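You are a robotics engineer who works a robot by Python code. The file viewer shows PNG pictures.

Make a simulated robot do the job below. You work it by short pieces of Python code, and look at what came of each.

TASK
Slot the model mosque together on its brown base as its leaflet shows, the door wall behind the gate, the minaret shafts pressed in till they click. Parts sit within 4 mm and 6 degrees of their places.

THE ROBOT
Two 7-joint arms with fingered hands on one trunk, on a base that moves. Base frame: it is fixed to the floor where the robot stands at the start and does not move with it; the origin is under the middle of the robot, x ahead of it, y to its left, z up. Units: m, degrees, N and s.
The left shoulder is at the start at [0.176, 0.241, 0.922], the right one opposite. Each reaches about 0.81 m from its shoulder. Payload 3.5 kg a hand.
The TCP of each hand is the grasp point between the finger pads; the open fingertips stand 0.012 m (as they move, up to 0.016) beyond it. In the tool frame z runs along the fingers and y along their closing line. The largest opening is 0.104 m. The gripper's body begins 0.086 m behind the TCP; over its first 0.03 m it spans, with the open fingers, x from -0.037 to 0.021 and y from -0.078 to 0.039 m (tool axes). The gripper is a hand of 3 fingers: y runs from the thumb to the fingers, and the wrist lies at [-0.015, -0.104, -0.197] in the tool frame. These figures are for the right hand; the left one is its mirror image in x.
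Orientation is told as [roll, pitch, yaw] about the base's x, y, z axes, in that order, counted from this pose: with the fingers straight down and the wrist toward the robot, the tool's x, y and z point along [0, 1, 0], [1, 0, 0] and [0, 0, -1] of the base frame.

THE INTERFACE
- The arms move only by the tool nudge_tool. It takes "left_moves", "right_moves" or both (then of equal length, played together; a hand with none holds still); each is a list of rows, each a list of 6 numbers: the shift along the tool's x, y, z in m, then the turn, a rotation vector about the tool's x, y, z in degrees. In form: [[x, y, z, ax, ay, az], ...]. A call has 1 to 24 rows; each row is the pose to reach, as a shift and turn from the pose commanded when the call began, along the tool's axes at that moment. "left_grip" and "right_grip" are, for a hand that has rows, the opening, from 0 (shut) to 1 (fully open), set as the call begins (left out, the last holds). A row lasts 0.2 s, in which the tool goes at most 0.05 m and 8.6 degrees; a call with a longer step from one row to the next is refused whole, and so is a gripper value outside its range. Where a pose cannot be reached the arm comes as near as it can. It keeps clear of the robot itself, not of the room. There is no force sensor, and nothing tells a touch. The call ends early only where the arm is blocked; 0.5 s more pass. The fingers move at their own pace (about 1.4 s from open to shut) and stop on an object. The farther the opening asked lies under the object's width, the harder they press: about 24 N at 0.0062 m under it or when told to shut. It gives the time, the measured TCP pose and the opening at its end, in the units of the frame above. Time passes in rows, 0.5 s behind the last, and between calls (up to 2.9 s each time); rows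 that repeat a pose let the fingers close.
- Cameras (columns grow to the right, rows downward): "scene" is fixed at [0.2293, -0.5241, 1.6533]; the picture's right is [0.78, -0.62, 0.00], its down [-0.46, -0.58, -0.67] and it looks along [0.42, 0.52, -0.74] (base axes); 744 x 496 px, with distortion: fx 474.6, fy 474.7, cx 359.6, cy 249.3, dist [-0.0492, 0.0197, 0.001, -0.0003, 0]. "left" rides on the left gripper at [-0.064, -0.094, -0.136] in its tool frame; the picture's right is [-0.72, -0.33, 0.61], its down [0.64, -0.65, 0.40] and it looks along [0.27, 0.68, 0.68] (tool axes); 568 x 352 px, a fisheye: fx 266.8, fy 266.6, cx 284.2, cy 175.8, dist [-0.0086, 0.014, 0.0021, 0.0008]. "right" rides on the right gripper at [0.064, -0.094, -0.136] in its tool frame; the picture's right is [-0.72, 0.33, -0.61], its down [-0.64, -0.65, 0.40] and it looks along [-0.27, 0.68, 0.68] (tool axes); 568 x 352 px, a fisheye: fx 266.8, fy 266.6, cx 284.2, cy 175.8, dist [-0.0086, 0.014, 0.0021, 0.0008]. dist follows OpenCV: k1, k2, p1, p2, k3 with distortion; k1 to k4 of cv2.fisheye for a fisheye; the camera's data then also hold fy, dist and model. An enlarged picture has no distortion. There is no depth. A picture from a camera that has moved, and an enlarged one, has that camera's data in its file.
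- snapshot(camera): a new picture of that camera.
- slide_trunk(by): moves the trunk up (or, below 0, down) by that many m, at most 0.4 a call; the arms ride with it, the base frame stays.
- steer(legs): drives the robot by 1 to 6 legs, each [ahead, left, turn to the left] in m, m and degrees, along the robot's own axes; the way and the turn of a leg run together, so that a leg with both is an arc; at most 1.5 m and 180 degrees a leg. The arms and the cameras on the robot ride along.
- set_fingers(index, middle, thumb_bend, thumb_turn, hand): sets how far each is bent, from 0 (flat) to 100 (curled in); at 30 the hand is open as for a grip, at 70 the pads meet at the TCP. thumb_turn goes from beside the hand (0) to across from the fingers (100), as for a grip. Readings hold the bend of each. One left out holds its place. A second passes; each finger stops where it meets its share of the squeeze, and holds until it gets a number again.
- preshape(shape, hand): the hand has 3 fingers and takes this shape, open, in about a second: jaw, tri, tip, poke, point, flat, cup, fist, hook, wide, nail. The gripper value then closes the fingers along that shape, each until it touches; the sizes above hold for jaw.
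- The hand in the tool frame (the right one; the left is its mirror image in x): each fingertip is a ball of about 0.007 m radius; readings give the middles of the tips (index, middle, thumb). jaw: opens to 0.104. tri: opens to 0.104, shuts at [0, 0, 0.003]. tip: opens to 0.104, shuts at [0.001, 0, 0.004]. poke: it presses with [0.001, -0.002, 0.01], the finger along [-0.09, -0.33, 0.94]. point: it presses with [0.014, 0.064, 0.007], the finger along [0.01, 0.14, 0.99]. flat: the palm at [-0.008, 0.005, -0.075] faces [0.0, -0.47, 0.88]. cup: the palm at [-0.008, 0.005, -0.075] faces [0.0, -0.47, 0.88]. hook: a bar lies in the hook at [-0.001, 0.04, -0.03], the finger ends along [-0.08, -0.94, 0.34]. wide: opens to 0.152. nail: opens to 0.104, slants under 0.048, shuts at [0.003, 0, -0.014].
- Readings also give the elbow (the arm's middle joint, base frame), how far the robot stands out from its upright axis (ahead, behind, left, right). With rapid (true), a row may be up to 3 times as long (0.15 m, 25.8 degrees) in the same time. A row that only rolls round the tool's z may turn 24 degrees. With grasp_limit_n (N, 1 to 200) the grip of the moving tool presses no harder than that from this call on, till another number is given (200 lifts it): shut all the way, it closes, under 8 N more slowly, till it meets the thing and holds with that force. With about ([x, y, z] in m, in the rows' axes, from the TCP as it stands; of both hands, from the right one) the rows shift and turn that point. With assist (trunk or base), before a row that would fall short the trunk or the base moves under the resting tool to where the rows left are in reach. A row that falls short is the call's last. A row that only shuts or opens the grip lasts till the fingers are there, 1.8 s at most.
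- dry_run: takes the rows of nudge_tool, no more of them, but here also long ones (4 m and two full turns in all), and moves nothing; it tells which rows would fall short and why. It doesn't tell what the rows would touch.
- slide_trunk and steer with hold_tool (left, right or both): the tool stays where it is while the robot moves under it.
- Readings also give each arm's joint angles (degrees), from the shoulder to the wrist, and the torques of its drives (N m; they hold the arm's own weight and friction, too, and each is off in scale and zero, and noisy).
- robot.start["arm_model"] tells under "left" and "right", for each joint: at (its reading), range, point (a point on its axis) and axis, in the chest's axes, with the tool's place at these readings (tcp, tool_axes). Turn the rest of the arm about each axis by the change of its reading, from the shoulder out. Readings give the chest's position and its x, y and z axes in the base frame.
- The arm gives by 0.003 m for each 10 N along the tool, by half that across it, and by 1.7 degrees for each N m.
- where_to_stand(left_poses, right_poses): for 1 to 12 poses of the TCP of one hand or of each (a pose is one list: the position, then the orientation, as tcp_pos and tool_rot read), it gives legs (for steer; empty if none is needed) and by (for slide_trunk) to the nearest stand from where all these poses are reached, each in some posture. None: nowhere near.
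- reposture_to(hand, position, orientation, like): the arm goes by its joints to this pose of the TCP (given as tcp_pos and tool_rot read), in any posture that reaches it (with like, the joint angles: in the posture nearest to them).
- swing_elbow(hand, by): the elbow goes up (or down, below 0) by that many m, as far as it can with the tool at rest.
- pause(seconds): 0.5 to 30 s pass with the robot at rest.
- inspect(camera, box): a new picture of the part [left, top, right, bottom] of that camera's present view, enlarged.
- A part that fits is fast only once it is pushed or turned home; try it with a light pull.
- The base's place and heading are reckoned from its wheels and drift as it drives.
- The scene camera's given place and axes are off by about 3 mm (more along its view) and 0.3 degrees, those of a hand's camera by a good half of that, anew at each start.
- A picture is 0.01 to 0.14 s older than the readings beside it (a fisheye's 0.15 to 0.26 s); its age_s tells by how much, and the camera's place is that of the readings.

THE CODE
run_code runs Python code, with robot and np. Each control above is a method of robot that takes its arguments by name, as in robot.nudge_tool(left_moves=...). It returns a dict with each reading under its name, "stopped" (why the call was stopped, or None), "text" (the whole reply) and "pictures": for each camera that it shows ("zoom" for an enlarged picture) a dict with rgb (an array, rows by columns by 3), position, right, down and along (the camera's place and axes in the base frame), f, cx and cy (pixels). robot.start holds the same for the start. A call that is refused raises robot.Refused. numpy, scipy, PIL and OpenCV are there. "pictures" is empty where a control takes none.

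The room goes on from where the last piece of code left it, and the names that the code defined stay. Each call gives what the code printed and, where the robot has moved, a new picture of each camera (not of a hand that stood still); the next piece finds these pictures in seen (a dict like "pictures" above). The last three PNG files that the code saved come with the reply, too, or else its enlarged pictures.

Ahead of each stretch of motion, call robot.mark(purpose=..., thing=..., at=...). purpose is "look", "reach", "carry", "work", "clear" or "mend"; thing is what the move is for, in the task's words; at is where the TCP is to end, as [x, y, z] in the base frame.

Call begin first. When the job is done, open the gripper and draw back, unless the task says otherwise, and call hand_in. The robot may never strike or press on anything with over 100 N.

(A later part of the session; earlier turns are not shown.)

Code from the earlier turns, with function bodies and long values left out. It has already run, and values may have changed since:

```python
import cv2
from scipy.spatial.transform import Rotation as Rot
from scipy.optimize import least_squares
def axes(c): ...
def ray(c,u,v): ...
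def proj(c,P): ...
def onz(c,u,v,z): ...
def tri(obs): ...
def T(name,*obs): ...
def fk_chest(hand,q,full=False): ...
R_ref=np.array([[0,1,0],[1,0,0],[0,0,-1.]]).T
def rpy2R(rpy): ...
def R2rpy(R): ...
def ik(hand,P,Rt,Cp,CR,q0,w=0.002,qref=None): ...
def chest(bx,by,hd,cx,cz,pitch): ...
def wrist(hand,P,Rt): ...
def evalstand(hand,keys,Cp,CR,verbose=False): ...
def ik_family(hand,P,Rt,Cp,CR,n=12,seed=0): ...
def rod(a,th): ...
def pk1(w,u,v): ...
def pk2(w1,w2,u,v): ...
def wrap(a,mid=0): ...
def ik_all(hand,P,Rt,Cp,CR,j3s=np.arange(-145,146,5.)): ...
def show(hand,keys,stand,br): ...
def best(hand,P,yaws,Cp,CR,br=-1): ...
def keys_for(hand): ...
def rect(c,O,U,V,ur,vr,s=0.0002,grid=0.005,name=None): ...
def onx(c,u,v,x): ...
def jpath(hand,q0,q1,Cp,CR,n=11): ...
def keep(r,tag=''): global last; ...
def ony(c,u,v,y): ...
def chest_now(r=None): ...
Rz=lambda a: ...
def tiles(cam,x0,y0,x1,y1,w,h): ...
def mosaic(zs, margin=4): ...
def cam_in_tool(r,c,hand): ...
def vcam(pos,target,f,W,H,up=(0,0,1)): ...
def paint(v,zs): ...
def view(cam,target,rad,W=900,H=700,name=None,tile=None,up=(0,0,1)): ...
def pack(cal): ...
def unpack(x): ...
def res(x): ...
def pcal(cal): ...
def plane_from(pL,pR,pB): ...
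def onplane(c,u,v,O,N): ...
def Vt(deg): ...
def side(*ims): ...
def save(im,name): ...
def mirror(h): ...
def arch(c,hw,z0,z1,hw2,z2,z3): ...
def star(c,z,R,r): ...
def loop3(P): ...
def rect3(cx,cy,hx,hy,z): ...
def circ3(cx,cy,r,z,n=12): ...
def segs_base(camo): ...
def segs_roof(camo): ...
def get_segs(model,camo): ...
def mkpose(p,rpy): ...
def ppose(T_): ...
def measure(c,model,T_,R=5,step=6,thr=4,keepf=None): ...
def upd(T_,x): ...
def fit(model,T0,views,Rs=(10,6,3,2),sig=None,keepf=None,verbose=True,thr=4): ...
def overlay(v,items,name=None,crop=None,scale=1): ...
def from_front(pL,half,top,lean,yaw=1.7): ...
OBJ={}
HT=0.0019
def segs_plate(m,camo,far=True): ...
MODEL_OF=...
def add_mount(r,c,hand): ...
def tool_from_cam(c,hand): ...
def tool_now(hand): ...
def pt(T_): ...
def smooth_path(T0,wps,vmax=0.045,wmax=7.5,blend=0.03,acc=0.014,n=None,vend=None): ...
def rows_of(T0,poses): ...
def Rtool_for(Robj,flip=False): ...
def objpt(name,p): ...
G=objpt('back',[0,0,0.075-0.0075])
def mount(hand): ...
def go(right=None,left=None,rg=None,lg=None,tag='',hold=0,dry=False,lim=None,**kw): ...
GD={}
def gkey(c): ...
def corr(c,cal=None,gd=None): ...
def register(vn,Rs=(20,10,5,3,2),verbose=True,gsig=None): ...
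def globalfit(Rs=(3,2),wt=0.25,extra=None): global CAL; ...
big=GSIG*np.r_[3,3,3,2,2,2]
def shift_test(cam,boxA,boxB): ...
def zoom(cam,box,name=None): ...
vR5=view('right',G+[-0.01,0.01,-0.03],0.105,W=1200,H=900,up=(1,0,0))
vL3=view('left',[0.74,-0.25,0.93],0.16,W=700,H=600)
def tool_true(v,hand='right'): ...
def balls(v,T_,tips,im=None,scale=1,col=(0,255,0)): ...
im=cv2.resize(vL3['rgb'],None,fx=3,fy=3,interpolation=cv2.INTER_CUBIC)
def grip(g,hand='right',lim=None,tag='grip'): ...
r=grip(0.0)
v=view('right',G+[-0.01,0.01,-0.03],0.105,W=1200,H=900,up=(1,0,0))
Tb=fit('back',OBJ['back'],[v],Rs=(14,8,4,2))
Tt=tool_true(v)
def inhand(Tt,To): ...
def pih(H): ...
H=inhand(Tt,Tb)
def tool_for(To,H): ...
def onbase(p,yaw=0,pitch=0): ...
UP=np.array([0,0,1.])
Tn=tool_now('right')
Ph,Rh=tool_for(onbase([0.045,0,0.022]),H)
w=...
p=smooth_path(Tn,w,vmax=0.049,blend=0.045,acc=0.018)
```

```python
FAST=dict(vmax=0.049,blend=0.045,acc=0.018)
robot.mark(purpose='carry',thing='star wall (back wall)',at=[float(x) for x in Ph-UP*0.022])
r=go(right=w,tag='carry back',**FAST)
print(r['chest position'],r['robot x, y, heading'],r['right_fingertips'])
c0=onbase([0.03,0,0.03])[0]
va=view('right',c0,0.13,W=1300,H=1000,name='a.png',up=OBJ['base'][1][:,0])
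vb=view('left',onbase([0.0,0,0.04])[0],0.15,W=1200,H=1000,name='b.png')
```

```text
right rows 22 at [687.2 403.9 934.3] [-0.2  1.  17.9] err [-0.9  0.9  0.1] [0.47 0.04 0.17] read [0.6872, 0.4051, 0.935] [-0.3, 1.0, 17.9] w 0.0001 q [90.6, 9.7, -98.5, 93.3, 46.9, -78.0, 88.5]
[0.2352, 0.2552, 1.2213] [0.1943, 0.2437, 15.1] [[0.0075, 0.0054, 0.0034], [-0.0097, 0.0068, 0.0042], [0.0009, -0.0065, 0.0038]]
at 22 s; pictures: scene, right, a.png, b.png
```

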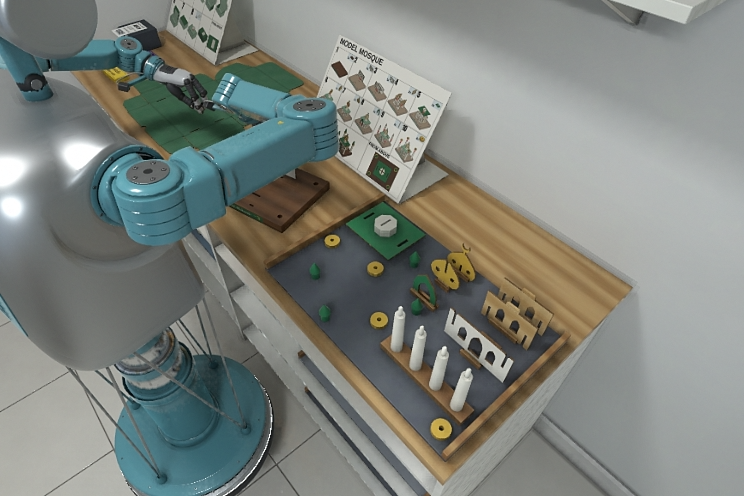

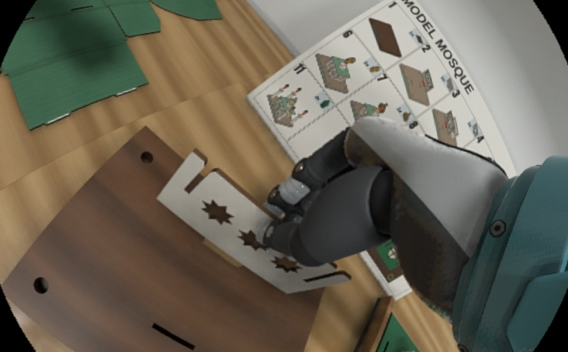

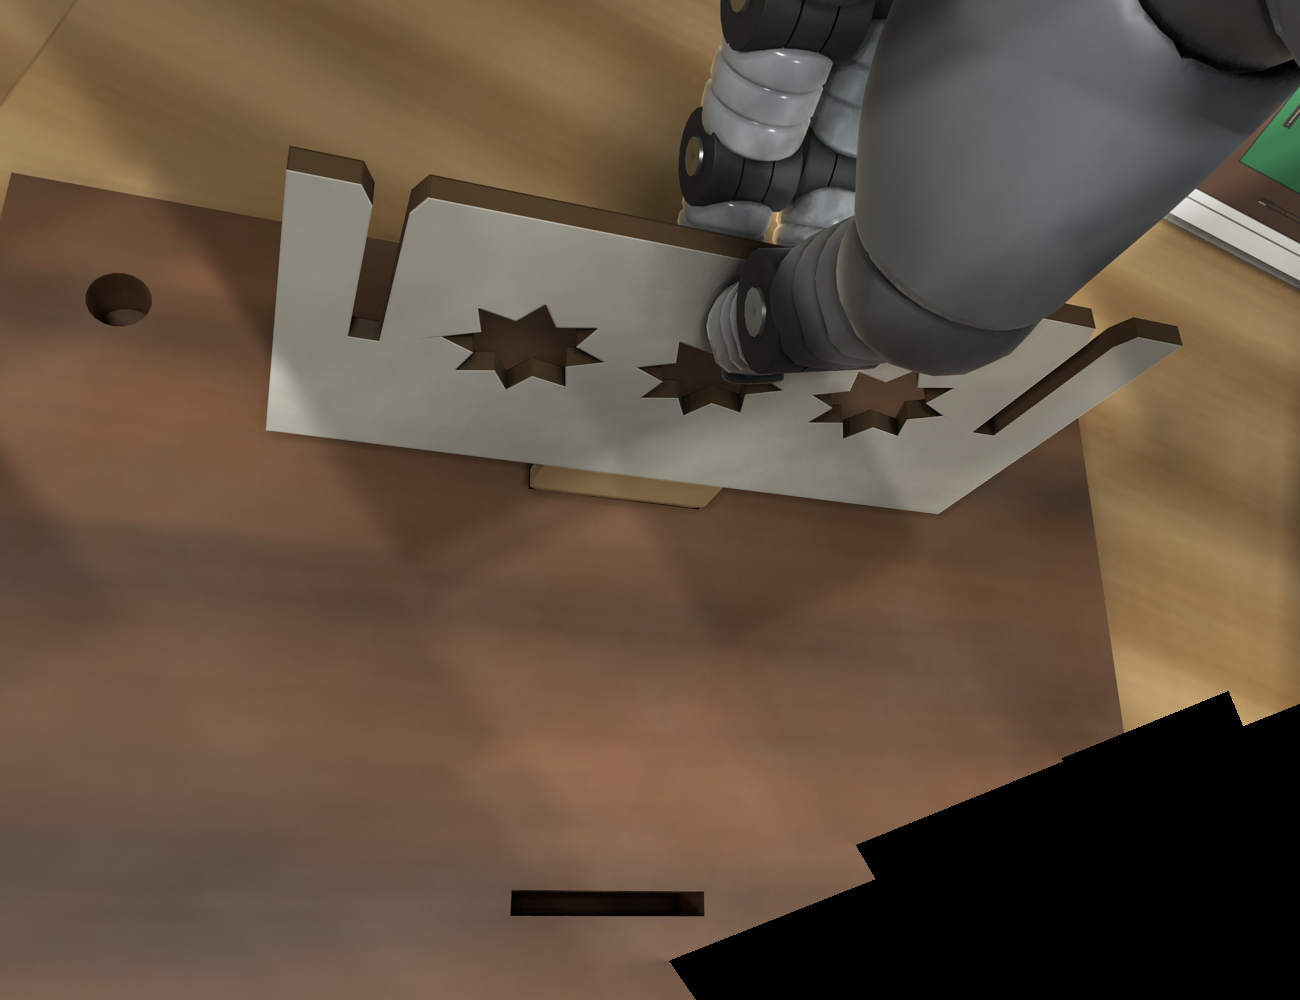

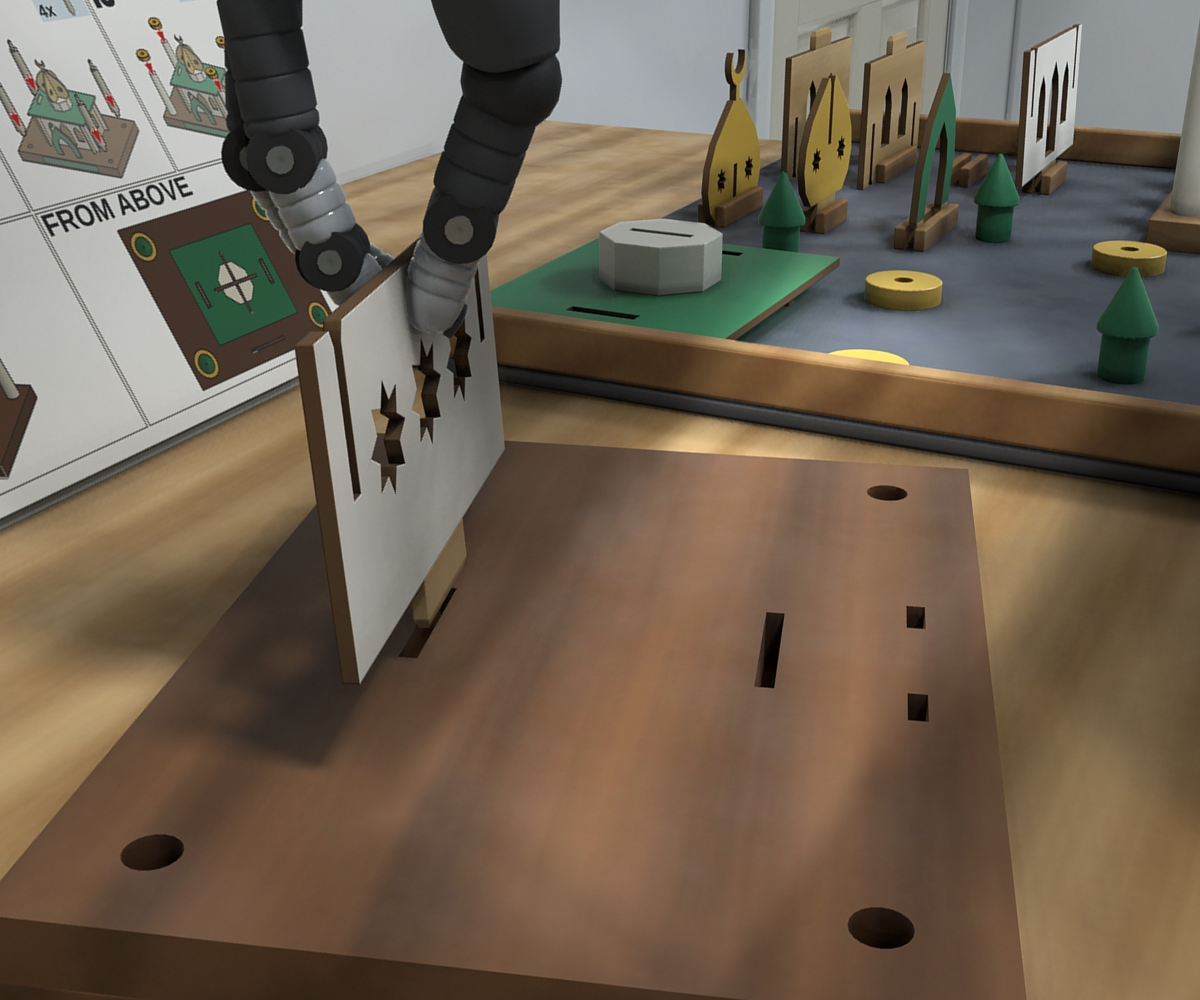

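```python
def fitpts(T0,obs,verbose=True):
    cs=[(corr(v),np.array(p,float)/1000,np.array([u,w_])) for v,p,u,w_ in obs]
    def f(x):
        p,Rm=upd(T0,x);return np.r_[np.concatenate([proj(c,p+Rm@P)[0]-q for c,P,q in cs]),x[:3]/0.03,x[3:]/0.3]
    s=least_squares(f,np.zeros(6),x_scale=0.001);T_=upd(T0,s.x)
    if verbose: print('pts',*ppose(T_),np.round(s.fun[:-6],1))
    return T_
def rel(T_,name='base'):
    Bc,BR=OBJ[name];return BR.T@(T_[0]-Bc),BR.T@T_[1]
va2=view('right',onbase([-0.01,0.09,0])[0],0.10,W=900,H=1100,up=OBJ['base'][1][:,0])
register([(va,['base']),(va2,['base'])],gsig=big);register([(vb,['base'])],gsig=big)
T0=fitpts(onbase([0.045,0,0.022]),[(va,(-1.9,74,75),286,169),(va,(-1.9,74,0),266,430),(va,(-1.9,-74,0),938,514),(va,(-1.9,-74,75),1182,346),(vb,(-1.9,74,75),313,345),(vb,(-1.9,74,0),358,683),(vb,(-1.9,-74,0),505,447)])
for vs in ([va],[vb],[va,vb]):
    Tb=fit('back',T0,vs,Rs=(6,4,2));print('   rel',*ppose(rel(Tb)))
Tt=tool_true(va);H=inhand(Tt,Tb);print(pih(H))
overlay(va,[('back',Tb),('base',OBJ['base'],(0,255,0))],'a.png');overlay(vb,[('back',Tb),('base',OBJ['base'],(0,255,0))],'b.png')
rect(corr(vb),Tb[0]+Tb[1]@[-HT,0,0],-Tb[1][:,1],Tb[1][:,2],(-0.035,0.035),(-0.025,0.01),s=0.0001,name='c.png');
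```

```text
reg right [0.55 0.75 1.35] [-0.121  0.029  0.062] 466 425 0.1
reg left [ 0.48  0.29 -0.08] [ 0.03   0.009 -0.023] 354 351 0.15
pts [681.78 403.44 868.09] [ 0.8   4.27 18.61] [ 0.2  0.5 -0.8 -1.4  1.2 -0.4 -0.9  0.3 -0.7  0.7  1.4 -1.2  0.1  0.2]
back [681.52 403.44 868.38] [ 0.88  4.46 18.73] [(558, 469, 0.37)]
   rel [40.79  2.78 23.78] [0.89 4.46 0.6 ]
back [679.84 406.53 869.39] [ 0.94  4.12 18.79] [(381, 340, 0.21)]
   rel [40.16  6.24 24.79] [0.94 4.12 0.66]
back [681.62 403.42 868.22] [ 0.81  4.47 18.66] [(557, 458, 0.37), (375, 307, 0.41)]
   rel [40.88  2.73 23.62] [0.82 4.47 0.53]
(array([ 1.22, -4.88, 67.54]), array([ 3.41,  1.08, -0.68]))
at 22 s; pictures: a.png, b.png, c.png
```

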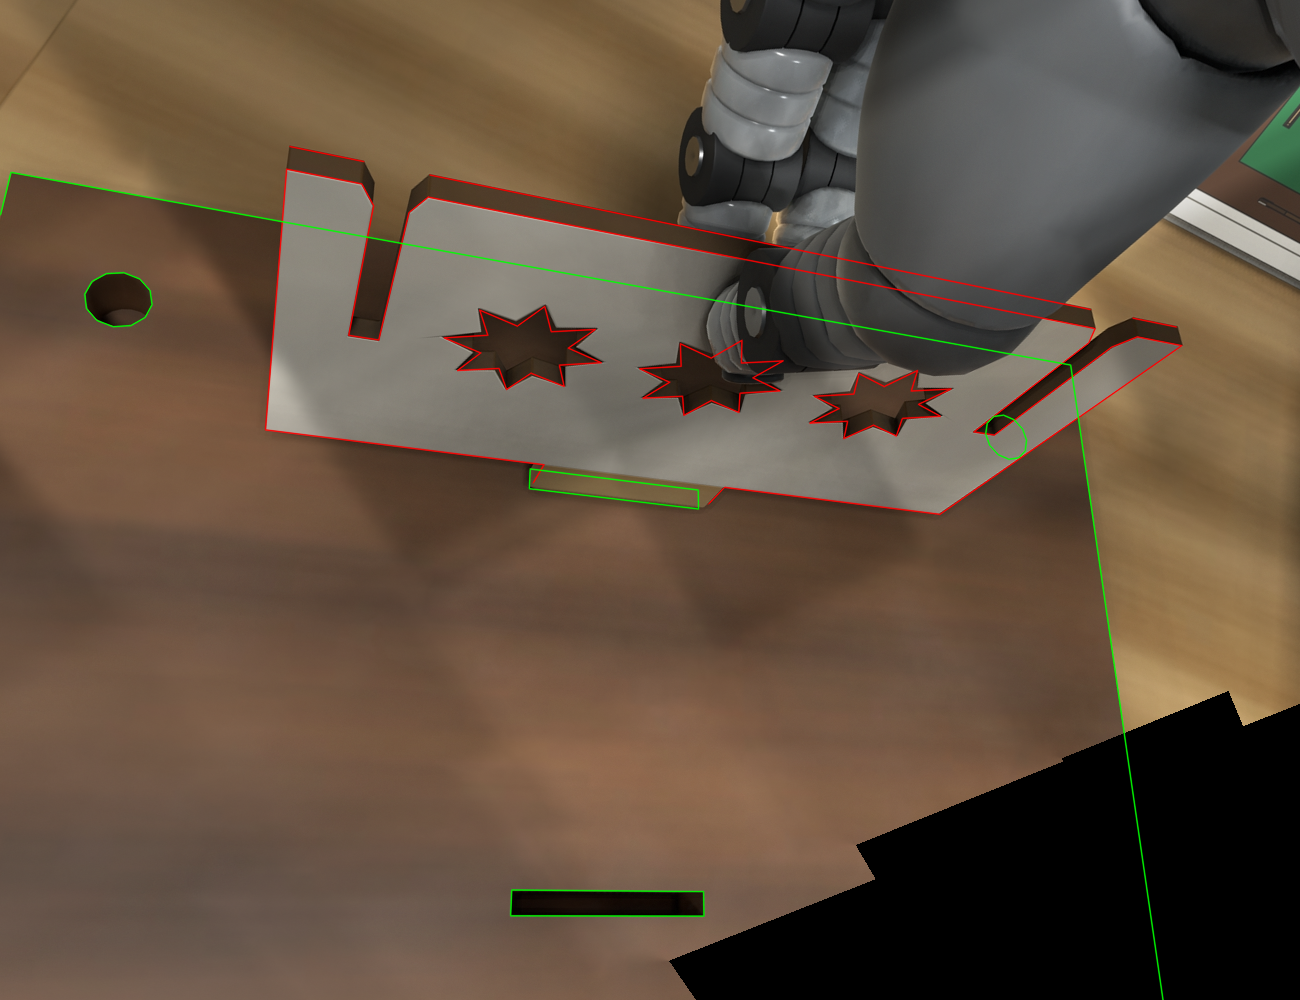

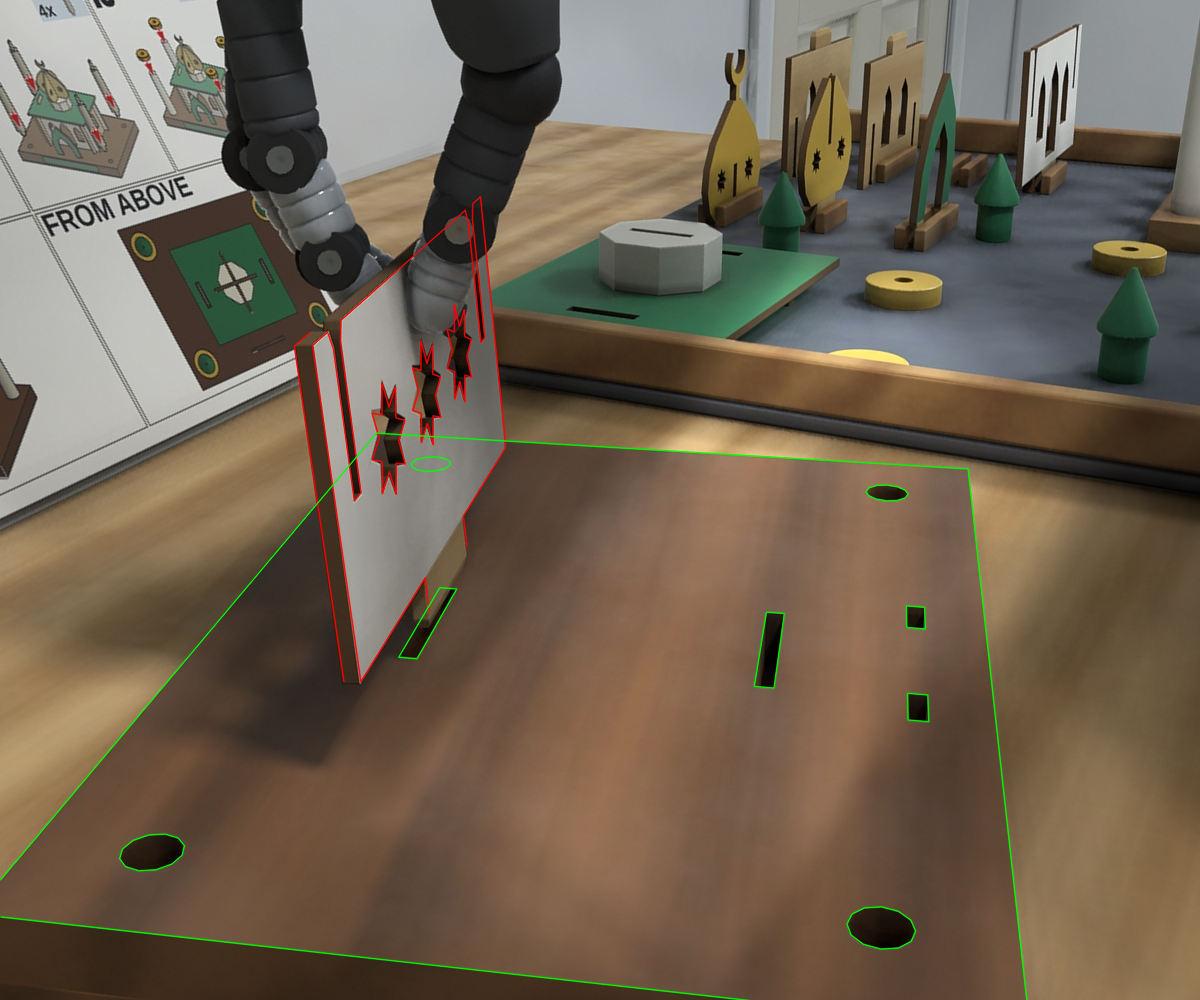

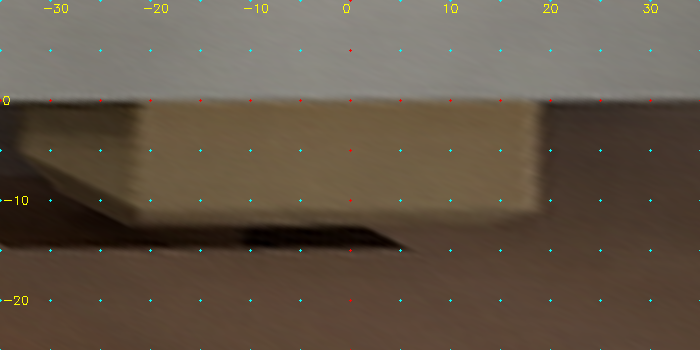

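```python
def go(right=None,left=None,rg=None,lg=None,tag='',hold=0,dry=False,lim=None,frm=None,**kw):
    Tm={h:tool_now(h) for h,w in (('right',right),('left',left)) if w is not None};W={'right':right,'left':left};T0=dict(Tm)
    if frm is not None: T0['right']=frm
    n=max(len(smooth_path(T0[h],W[h],**kw)) for h in T0);args={}
    if n+hold>24: print('too many rows',n);return None
    for h in T0:
        p=smooth_path(T0[h],W[h],n=n,**kw);args[h+'_moves']=rows_of(T0[h],p+[p[-1]]*hold)
    d=robot.dry_run(**args)
    if dry or not d['text'].startswith('every row is in reach'):
        print('rows',n,d['text']);return None
    if rg is not None: args['right_grip']=float(rg)
    if lg is not None: args['left_grip']=float(lg)
    if lim is not None: args['grasp_limit_n']=lim
    r=keep(robot.nudge_tool(**args),tag)
    for h in T0:
        c=robot.snapshot(camera=h)['pictures'][h];add_mount(r,c,h);Tn=tool_from_cam(c,h)
        print(h,'t',r['clock'],'rows',n,'at',*pt(Tn),'err',np.round((Tn[0]+T0[h][0]-Tm[h][0]-W[h][-1][0])*1000,1),np.round(np.degrees(Rot.from_matrix(Tn[1]@Tm[h][1].T@T0[h][1]@W[h][-1][1].T).as_rotvec()),2),'w',r[h+'_width'],'q',r[h+'_joint angles'],'tq',r[h+'_joint torques'])
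    return r
def obj_now(H):
    Tn=tool_now('right');return Tn[0]+Tn[1]@H[0],Tn[1]@H[1]
def look(model,H,statics=('base',),cr=None,cl=None,rr=0.13,rl=0.13,Rs=(20,10,5,3,2),extra_r=None,names=('a.png','b.png'),T0=None,keepf=None):
    global va,vb,va2
    Te=T0 or obj_now(H);Xb=OBJ['base'][1][:,0];tn=tool_now('right')
    va=view('right',Te[0]+UP*0.01 if cr is None else cr,rr,W=1200,H=1000,up=tn[1][:,1])
    vb=view('left',onbase([0,0,0.04])[0] if cl is None else cl,rl,W=1100,H=950)
    vn=[(va,list(statics))]
    if extra_r is not None: va2=view('right',extra_r,0.10,W=900,H=1100,up=tn[1][:,1]);vn.append((va2,list(statics)))
    register(vn,gsig=big);register([(vb,list(statics))],gsig=big)
    Tt=tool_true(va);Te=T0 or (Tt[0]+Tt[1]@H[0],Tt[1]@H[1])
    Ta=fit(model,Te,[va],Rs=Rs,keepf=keepf);print('   own rel',*ppose(rel(Ta)))
    To=fit(model,Ta,[va,vb],Rs=(5,3,2),keepf=keepf);print('   both rel',*ppose(rel(To)))
    Hn=inhand(Tt,To);print('   in hand',*pih(Hn))
    st_=[(MODEL_OF[n],OBJ[n],(0,255,0)) for n in statics]
    if names[0]: overlay(va,[(model,To)]+st_,names[0])
    if names[1]: overlay(vb,[(model,To)]+st_,names[1])
    return Tt,To,Hn
SLOW=dict(vmax=0.012,wmax=3,blend=0.004,acc=0.004)
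tgt=tool_for(onbase([0.045-0.0002,0,0.017]),H)
robot.mark(purpose='carry',thing='star wall (back wall)',at=[float(x) for x in tgt[0]-UP*0.017])
r=go(right=[tgt],frm=Tt,tag='align back',**SLOW)
Tt,To,H=look('back',H,extra_r=onbase([-0.01,0.09,0])[0]);print(r['right_fingertips'])
```

```text
right t 23.2 rows 4 at [686.6 402.3 927.5] [-1.29 -3.19 17.45] err [ 0.1  0.5 -0.4] [-0.41  0.18  0.01] w 0.0001 q [89.8, 9.3, -100.6, 95.9, 41.0, -79.9, 92.9] tq [13.83, 0.19, 5.67, 0.97, -0.71, -0.02, 0.16]
reg right [0.55 1.2  3.7 ] [-0.01   0.401  0.043] 460 452 0.15
reg left [ 0.3   0.5  -0.33] [-0.009 -0.011 -0.019] 281 273 0.05
back [684.86 403.08 862.7 ] [-0.13  0.41 18.37] [(515, 442, 0.29)]
   own rel [43.86  1.39 18.1 ] [-0.13  0.4   0.24]
back [685.11 403.08 862.31] [-0.23  0.46 18.24] [(518, 413, 0.53), (401, 295, 0.48)]
   both rel [44.08  1.31 17.71] [-0.22  0.46  0.11]
   in hand [ 1.29 -4.61 67.96] [ 3.25  0.97 -0.79]
[[0.0075, 0.0054, 0.0034], [-0.0097, 0.0068, 0.0042], [0.0009, -0.0065, 0.0038]]
at 23 s; pictures: scene, right, a.png, b.png
```

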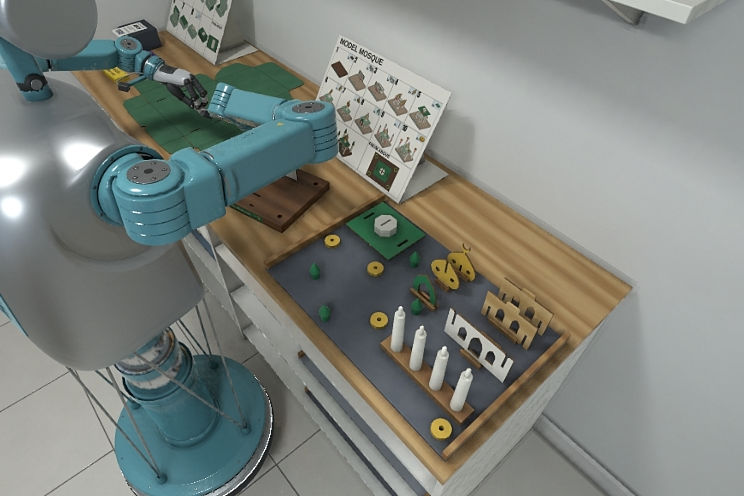

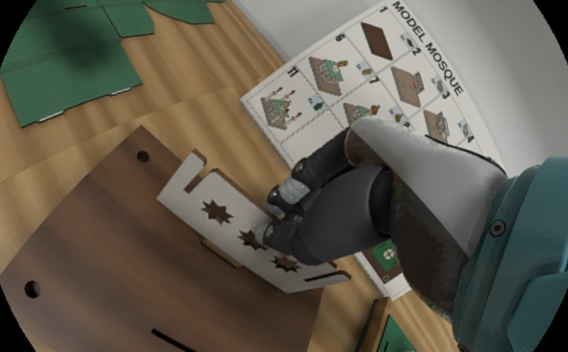

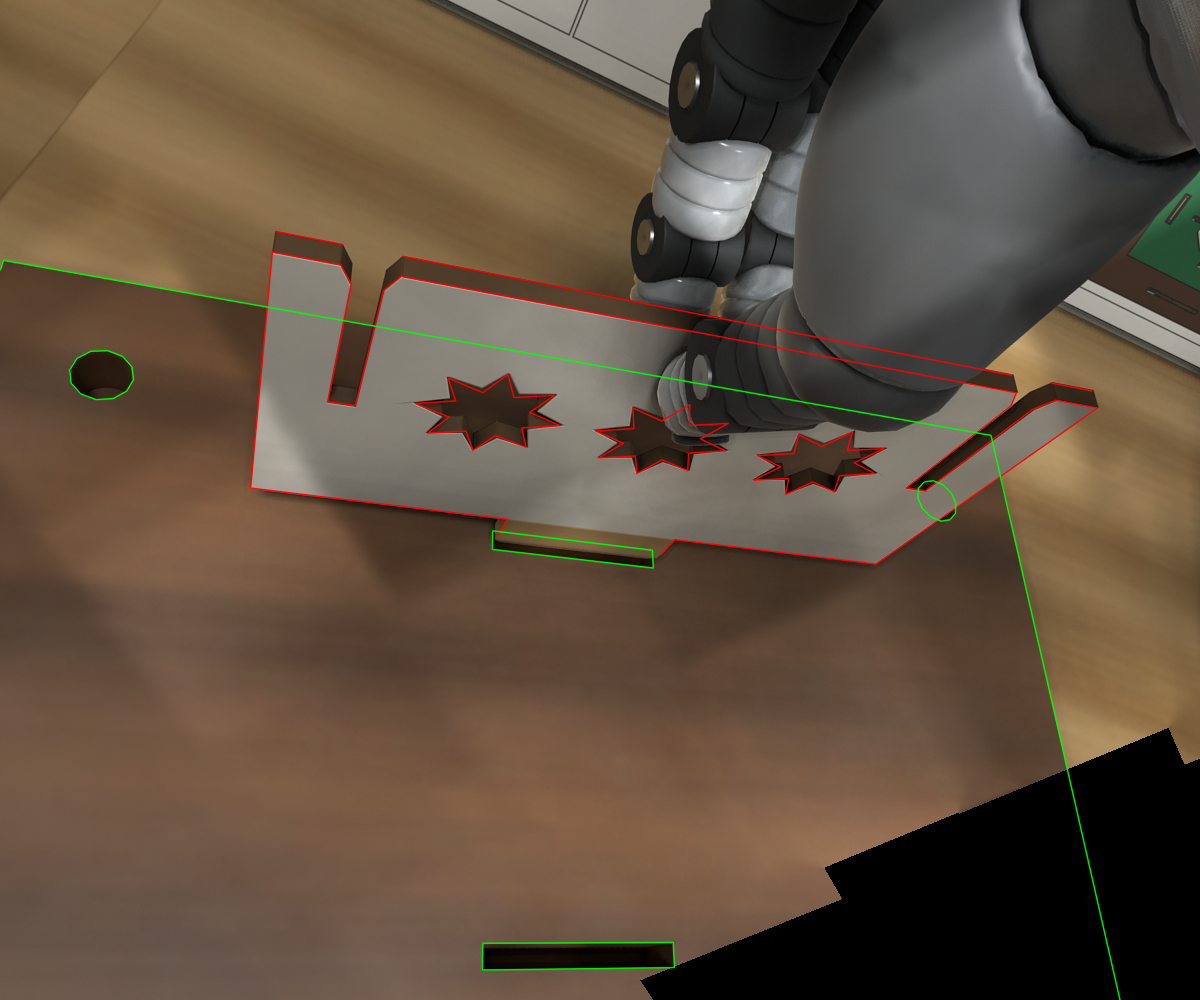

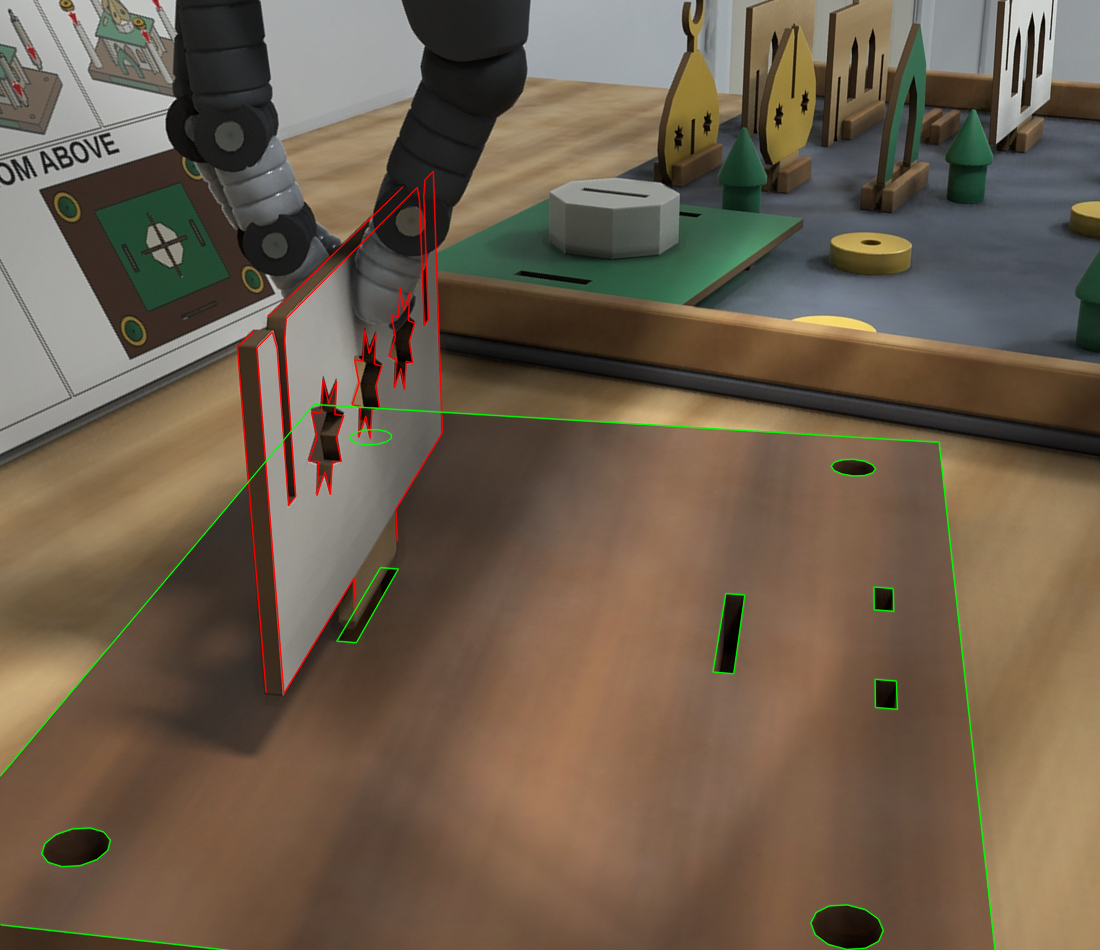

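```python
s_=robot.snapshot(camera='right');print(s_['text'],{k:v for k,v in s_['pictures']['right'].items() if k!='rgb'},s_['taken']);print(va['raw'])
Tt,To,H=look('back',H,extra_r=onbase([-0.01,0.09,0])[0])
```

```text
taken {'position': array([0.5681, 0.4349, 1.0558]), 'right': array([ 0.4889, -0.5856,  0.6466]), 'down': array([-0.4064, -0.8088, -0.4251]), 'along': array([ 0.7719, -0.055 , -0.6333]), 'f': 266.8, 'cx': 284.2, 'cy': 175.8, 'fy': 266.6, 'dist': array([-0.0086,  0.014 ,  0.0021,  0.0008]), 'model': 'fisheye', 'age_s': 0.235} 
{'position': array([0.5681, 0.4349, 1.0558]), 'right': array([ 0.4889, -0.5856,  0.6466]), 'down': array([-0.4064, -0.8088, -0.4251]), 'along': array([ 0.7719, -0.055 , -0.6333])}
reg right [0.56 1.19 3.7 ] [-0.006  0.402  0.043] 457 451 0.15
reg left [ 0.3   0.5  -0.33] [-0.009 -0.01  -0.019] 284 275 0.05
back [684.86 403.09 862.71] [-0.09  0.4  18.39] [(519, 444, 0.34)]
   own rel [43.85  1.4  18.11] [-0.09  0.4   0.26]
back [685.12 403.07 862.29] [-0.21  0.46 18.25] [(520, 409, 0.52), (401, 299, 0.49)]
   both rel [44.09  1.3  17.69] [-0.21  0.46  0.11]
   in hand [ 1.29 -4.6  67.98] [ 3.25  0.98 -0.8 ]
at 23 s; pictures: a.png, b.png
```

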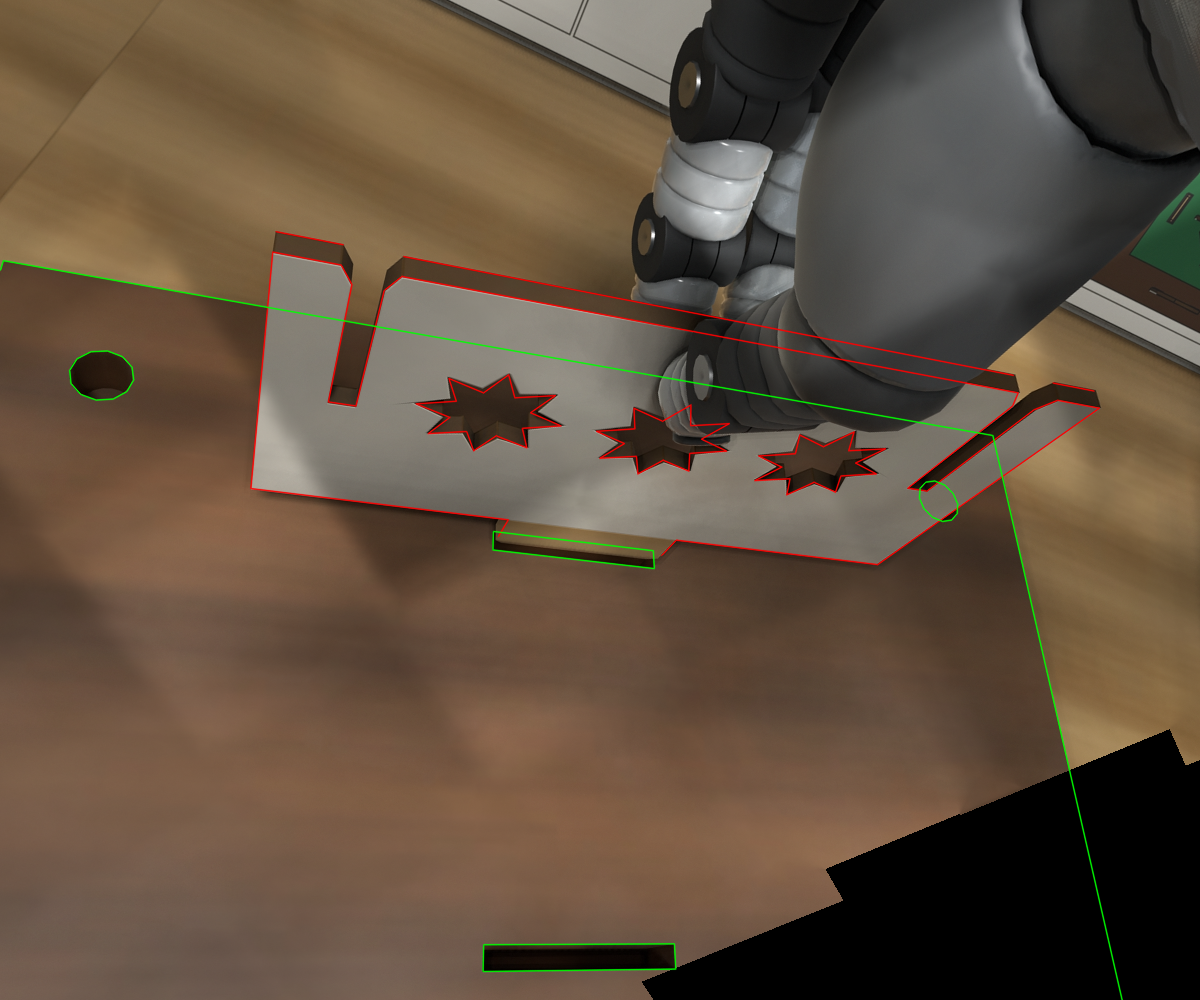

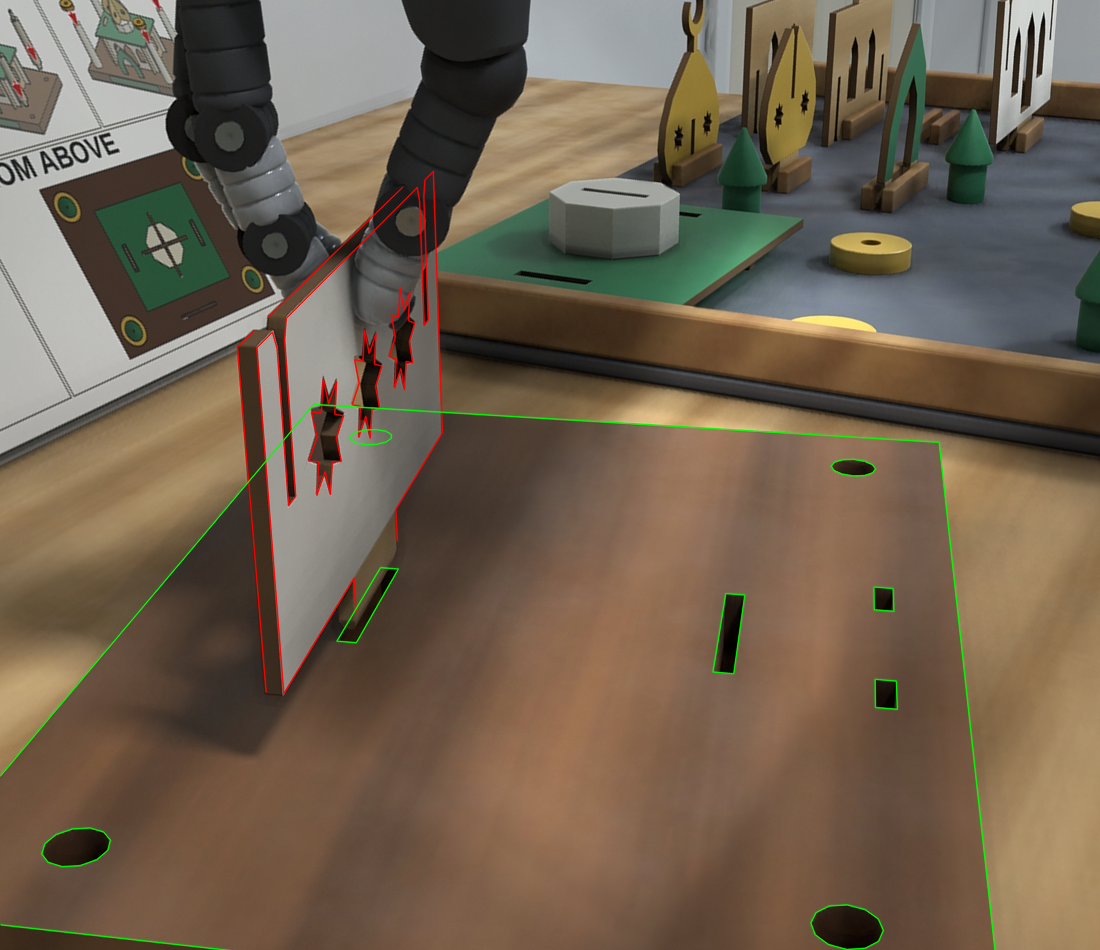

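```python
r=keep(robot.pause(seconds=0.5),'pause');print(r['right_tcp_pos'],r['right_tool_rot'],pt(tool_now('right')))
Tt,To,H=look('back',H,extra_r=onbase([-0.01,0.09,0])[0],names=(None,'b.png'))
```

```text
[0.6862, 0.4033, 0.9282] [-1.2, -3.2, 17.3] (array([686.7, 402.2, 927.6]), array([-1.29, -3.16, 17.43]))
reg right [-0.27  0.28  0.92] [ 0.008 -0.012  0.019] 453 451 0.07
reg left [ 0.43  0.35 -0.14] [ 0.012  0.022 -0.023] 281 276 0.08
back [685.43 402.11 860.84] [-0.21  0.04 18.35] [(520, 442, 0.32)]
   own rel [44.09  0.29 16.24] [-0.2   0.04  0.22]
back [685.59 402.08 860.58] [-0.3   0.07 18.25] [(516, 425, 0.35), (400, 314, 0.45)]
   both rel [44.23  0.21 15.98] [-0.3   0.07  0.11]
   in hand [ 1.3  -4.71 67.8 ] [ 3.24  1.   -0.84]
at 24 s; pictures: scene, b.png
```

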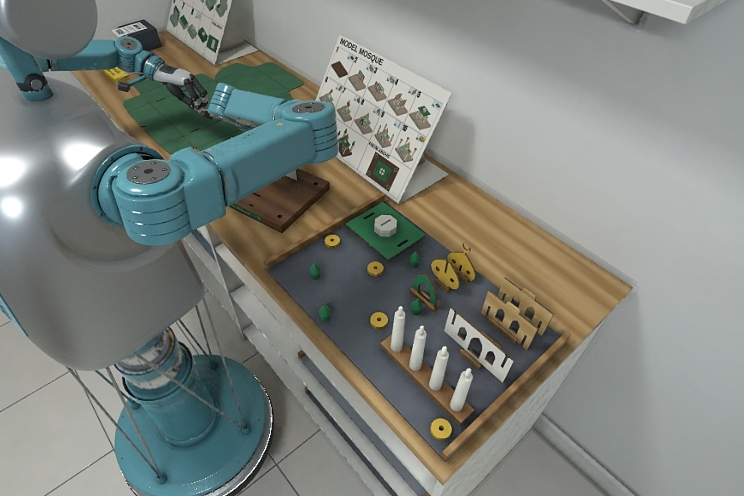

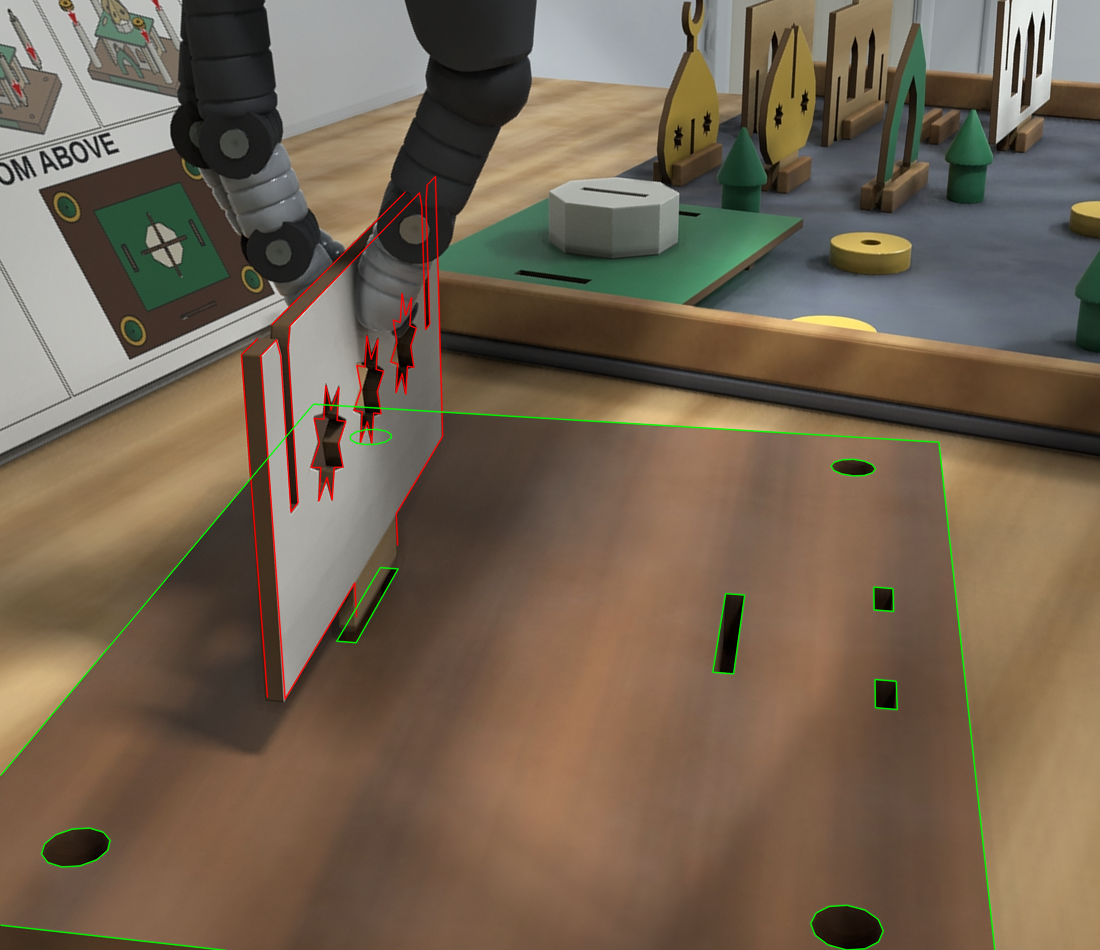

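```python
w=[tool_for(onbase([0.0449,0,0.0135]),H)+(0.003,),tool_for(onbase([0.0449,0,-0.0004]),H)+(0.005,)]
robot.mark(purpose='carry',thing='star wall (back wall)',at=[float(x) for x in w[-1][0]])
r=go(right=w,frm=Tt,tag='insert back',hold=1,**SLOW)
Tt,To,H=look('back',H,extra_r=onbase([-0.01,0.09,0])[0],names=(None,'b.png'))
```

```text
right t 24.8 rows 4 at [688.7 402.4 913.1] [-0.94 -3.57 17.39] err [1.3 0.6 1.9] [ 0.15 -0.31  0.1 ] w 0.0001 q [88.0, 9.2, -101.5, 94.8, 38.7, -78.5, 93.7] tq [12.47, -0.49, 5.07, 0.62, -0.56, 0.13, 0.16]
reg right [-0.48  0.29  2.73] [-0.053  0.041  0.032] 447 437 0.08
reg left [ 0.45  0.43 -0.22] [ 0.008  0.013 -0.015] 276 270 0.07
back [686.09 402.56 848.09] [ 0.17  0.9  18.06] [(514, 438, 0.33)]
   own rel [44.86  0.52  3.49] [ 0.18  0.89 -0.07]
back [686.21 402.56 847.94] [ 0.14  0.89 18.01] [(521, 438, 0.38), (394, 303, 0.45)]
   both rel [44.97  0.48  3.34] [ 0.14  0.89 -0.13]
   in hand [ 1.62 -6.02 67.6 ] [ 4.4   1.13 -0.61]
at 25 s; pictures: scene, right, b.png
```

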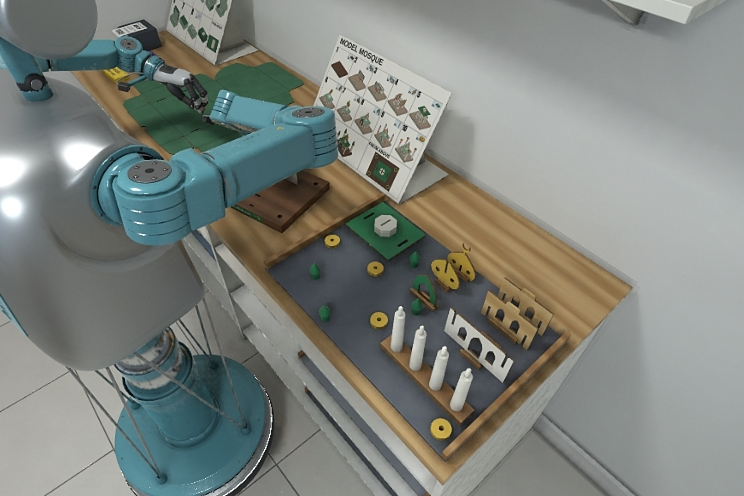

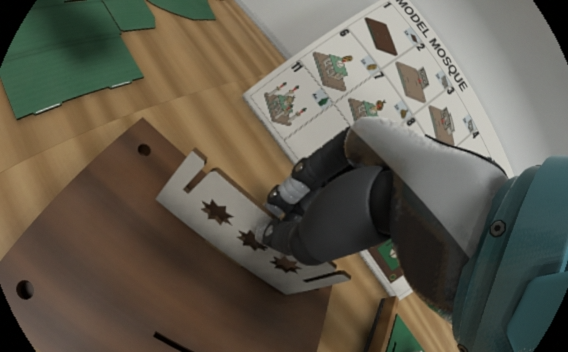

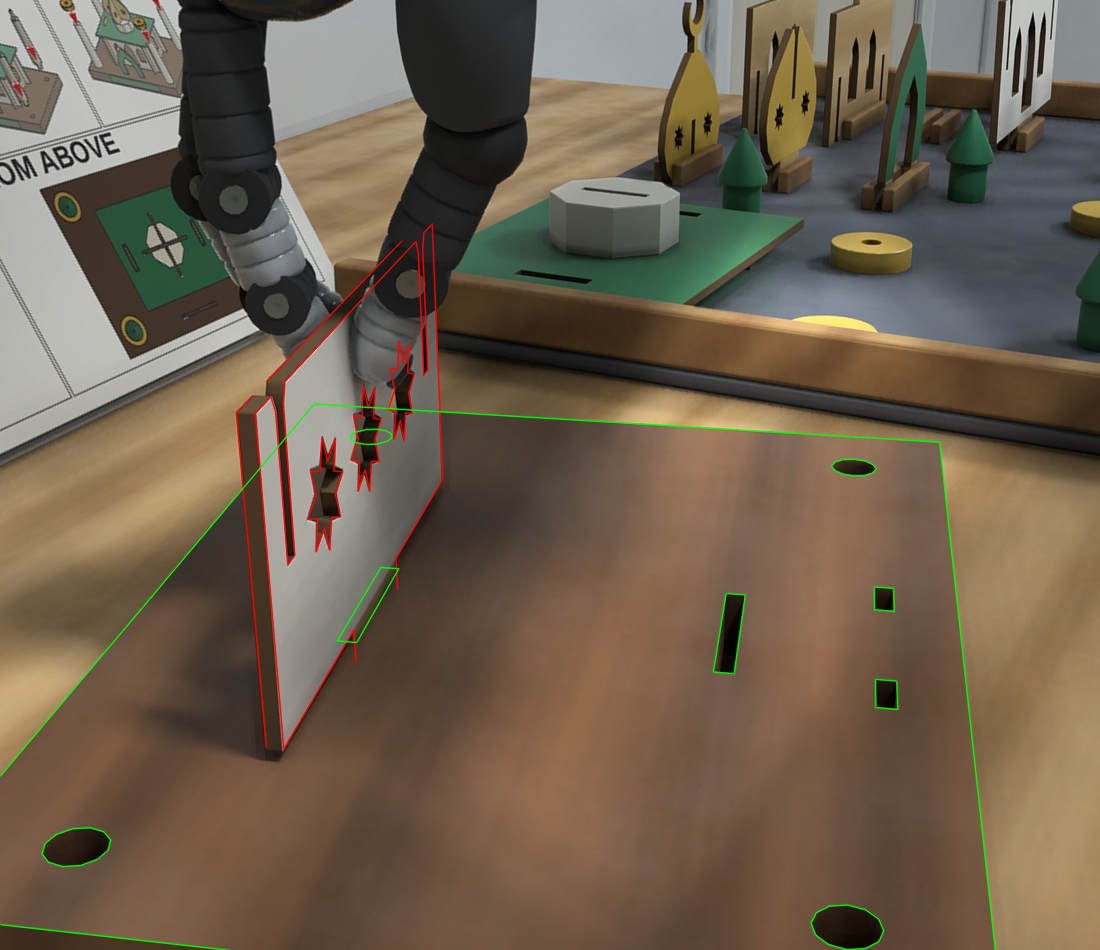

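```python
r=keep(robot.pause(seconds=0.5),'pause');print(r['right_tcp_pos'],r['right_tool_rot'],pt(tool_now('right')),r['right_joint torques'],r['right_joint angles'],r['chest position'])
Tt,To,H=look('back',H,extra_r=onbase([-0.01,0.09,0])[0],names=(None,None))
view('left',onbase([0.045,0.02,0.005])[0],0.04,W=1000,H=900,name='b.png');
```

```text
[0.687, 0.4012, 0.913] [-0.9, -3.5, 17.4] (array([688.5, 402.3, 913.1]), array([-0.94, -3.56, 17.4 ])) [13.14, 0.13, 4.91, 0.77, -0.45, 0.01, 0.16] [88.0, 9.2, -101.5, 94.8, 38.7, -78.5, 93.7] [0.235, 0.2551, 1.2213]
reg right [-0.58  0.29  0.03] [0.012 0.002 0.029] 454 439 0.07
reg left [ 0.41  0.37 -0.06] [ 0.026 -0.001 -0.015] 275 273 0.05
back [686.16 402.56 845.62] [ 0.08  0.68 18.02] [(523, 443, 0.33)]
   own rel [44.93  0.5   1.02] [ 0.09  0.68 -0.11]
back [686.24 402.56 845.47] [ 0.05  0.69 17.97] [(520, 440, 0.33), (387, 316, 0.42)]
   both rel [45.    0.47  0.87] [ 0.06  0.69 -0.17]
   in hand [ 1.45 -5.84 67.43] [ 4.26  0.99 -0.57]
at 25 s; pictures: scene, b.png
```

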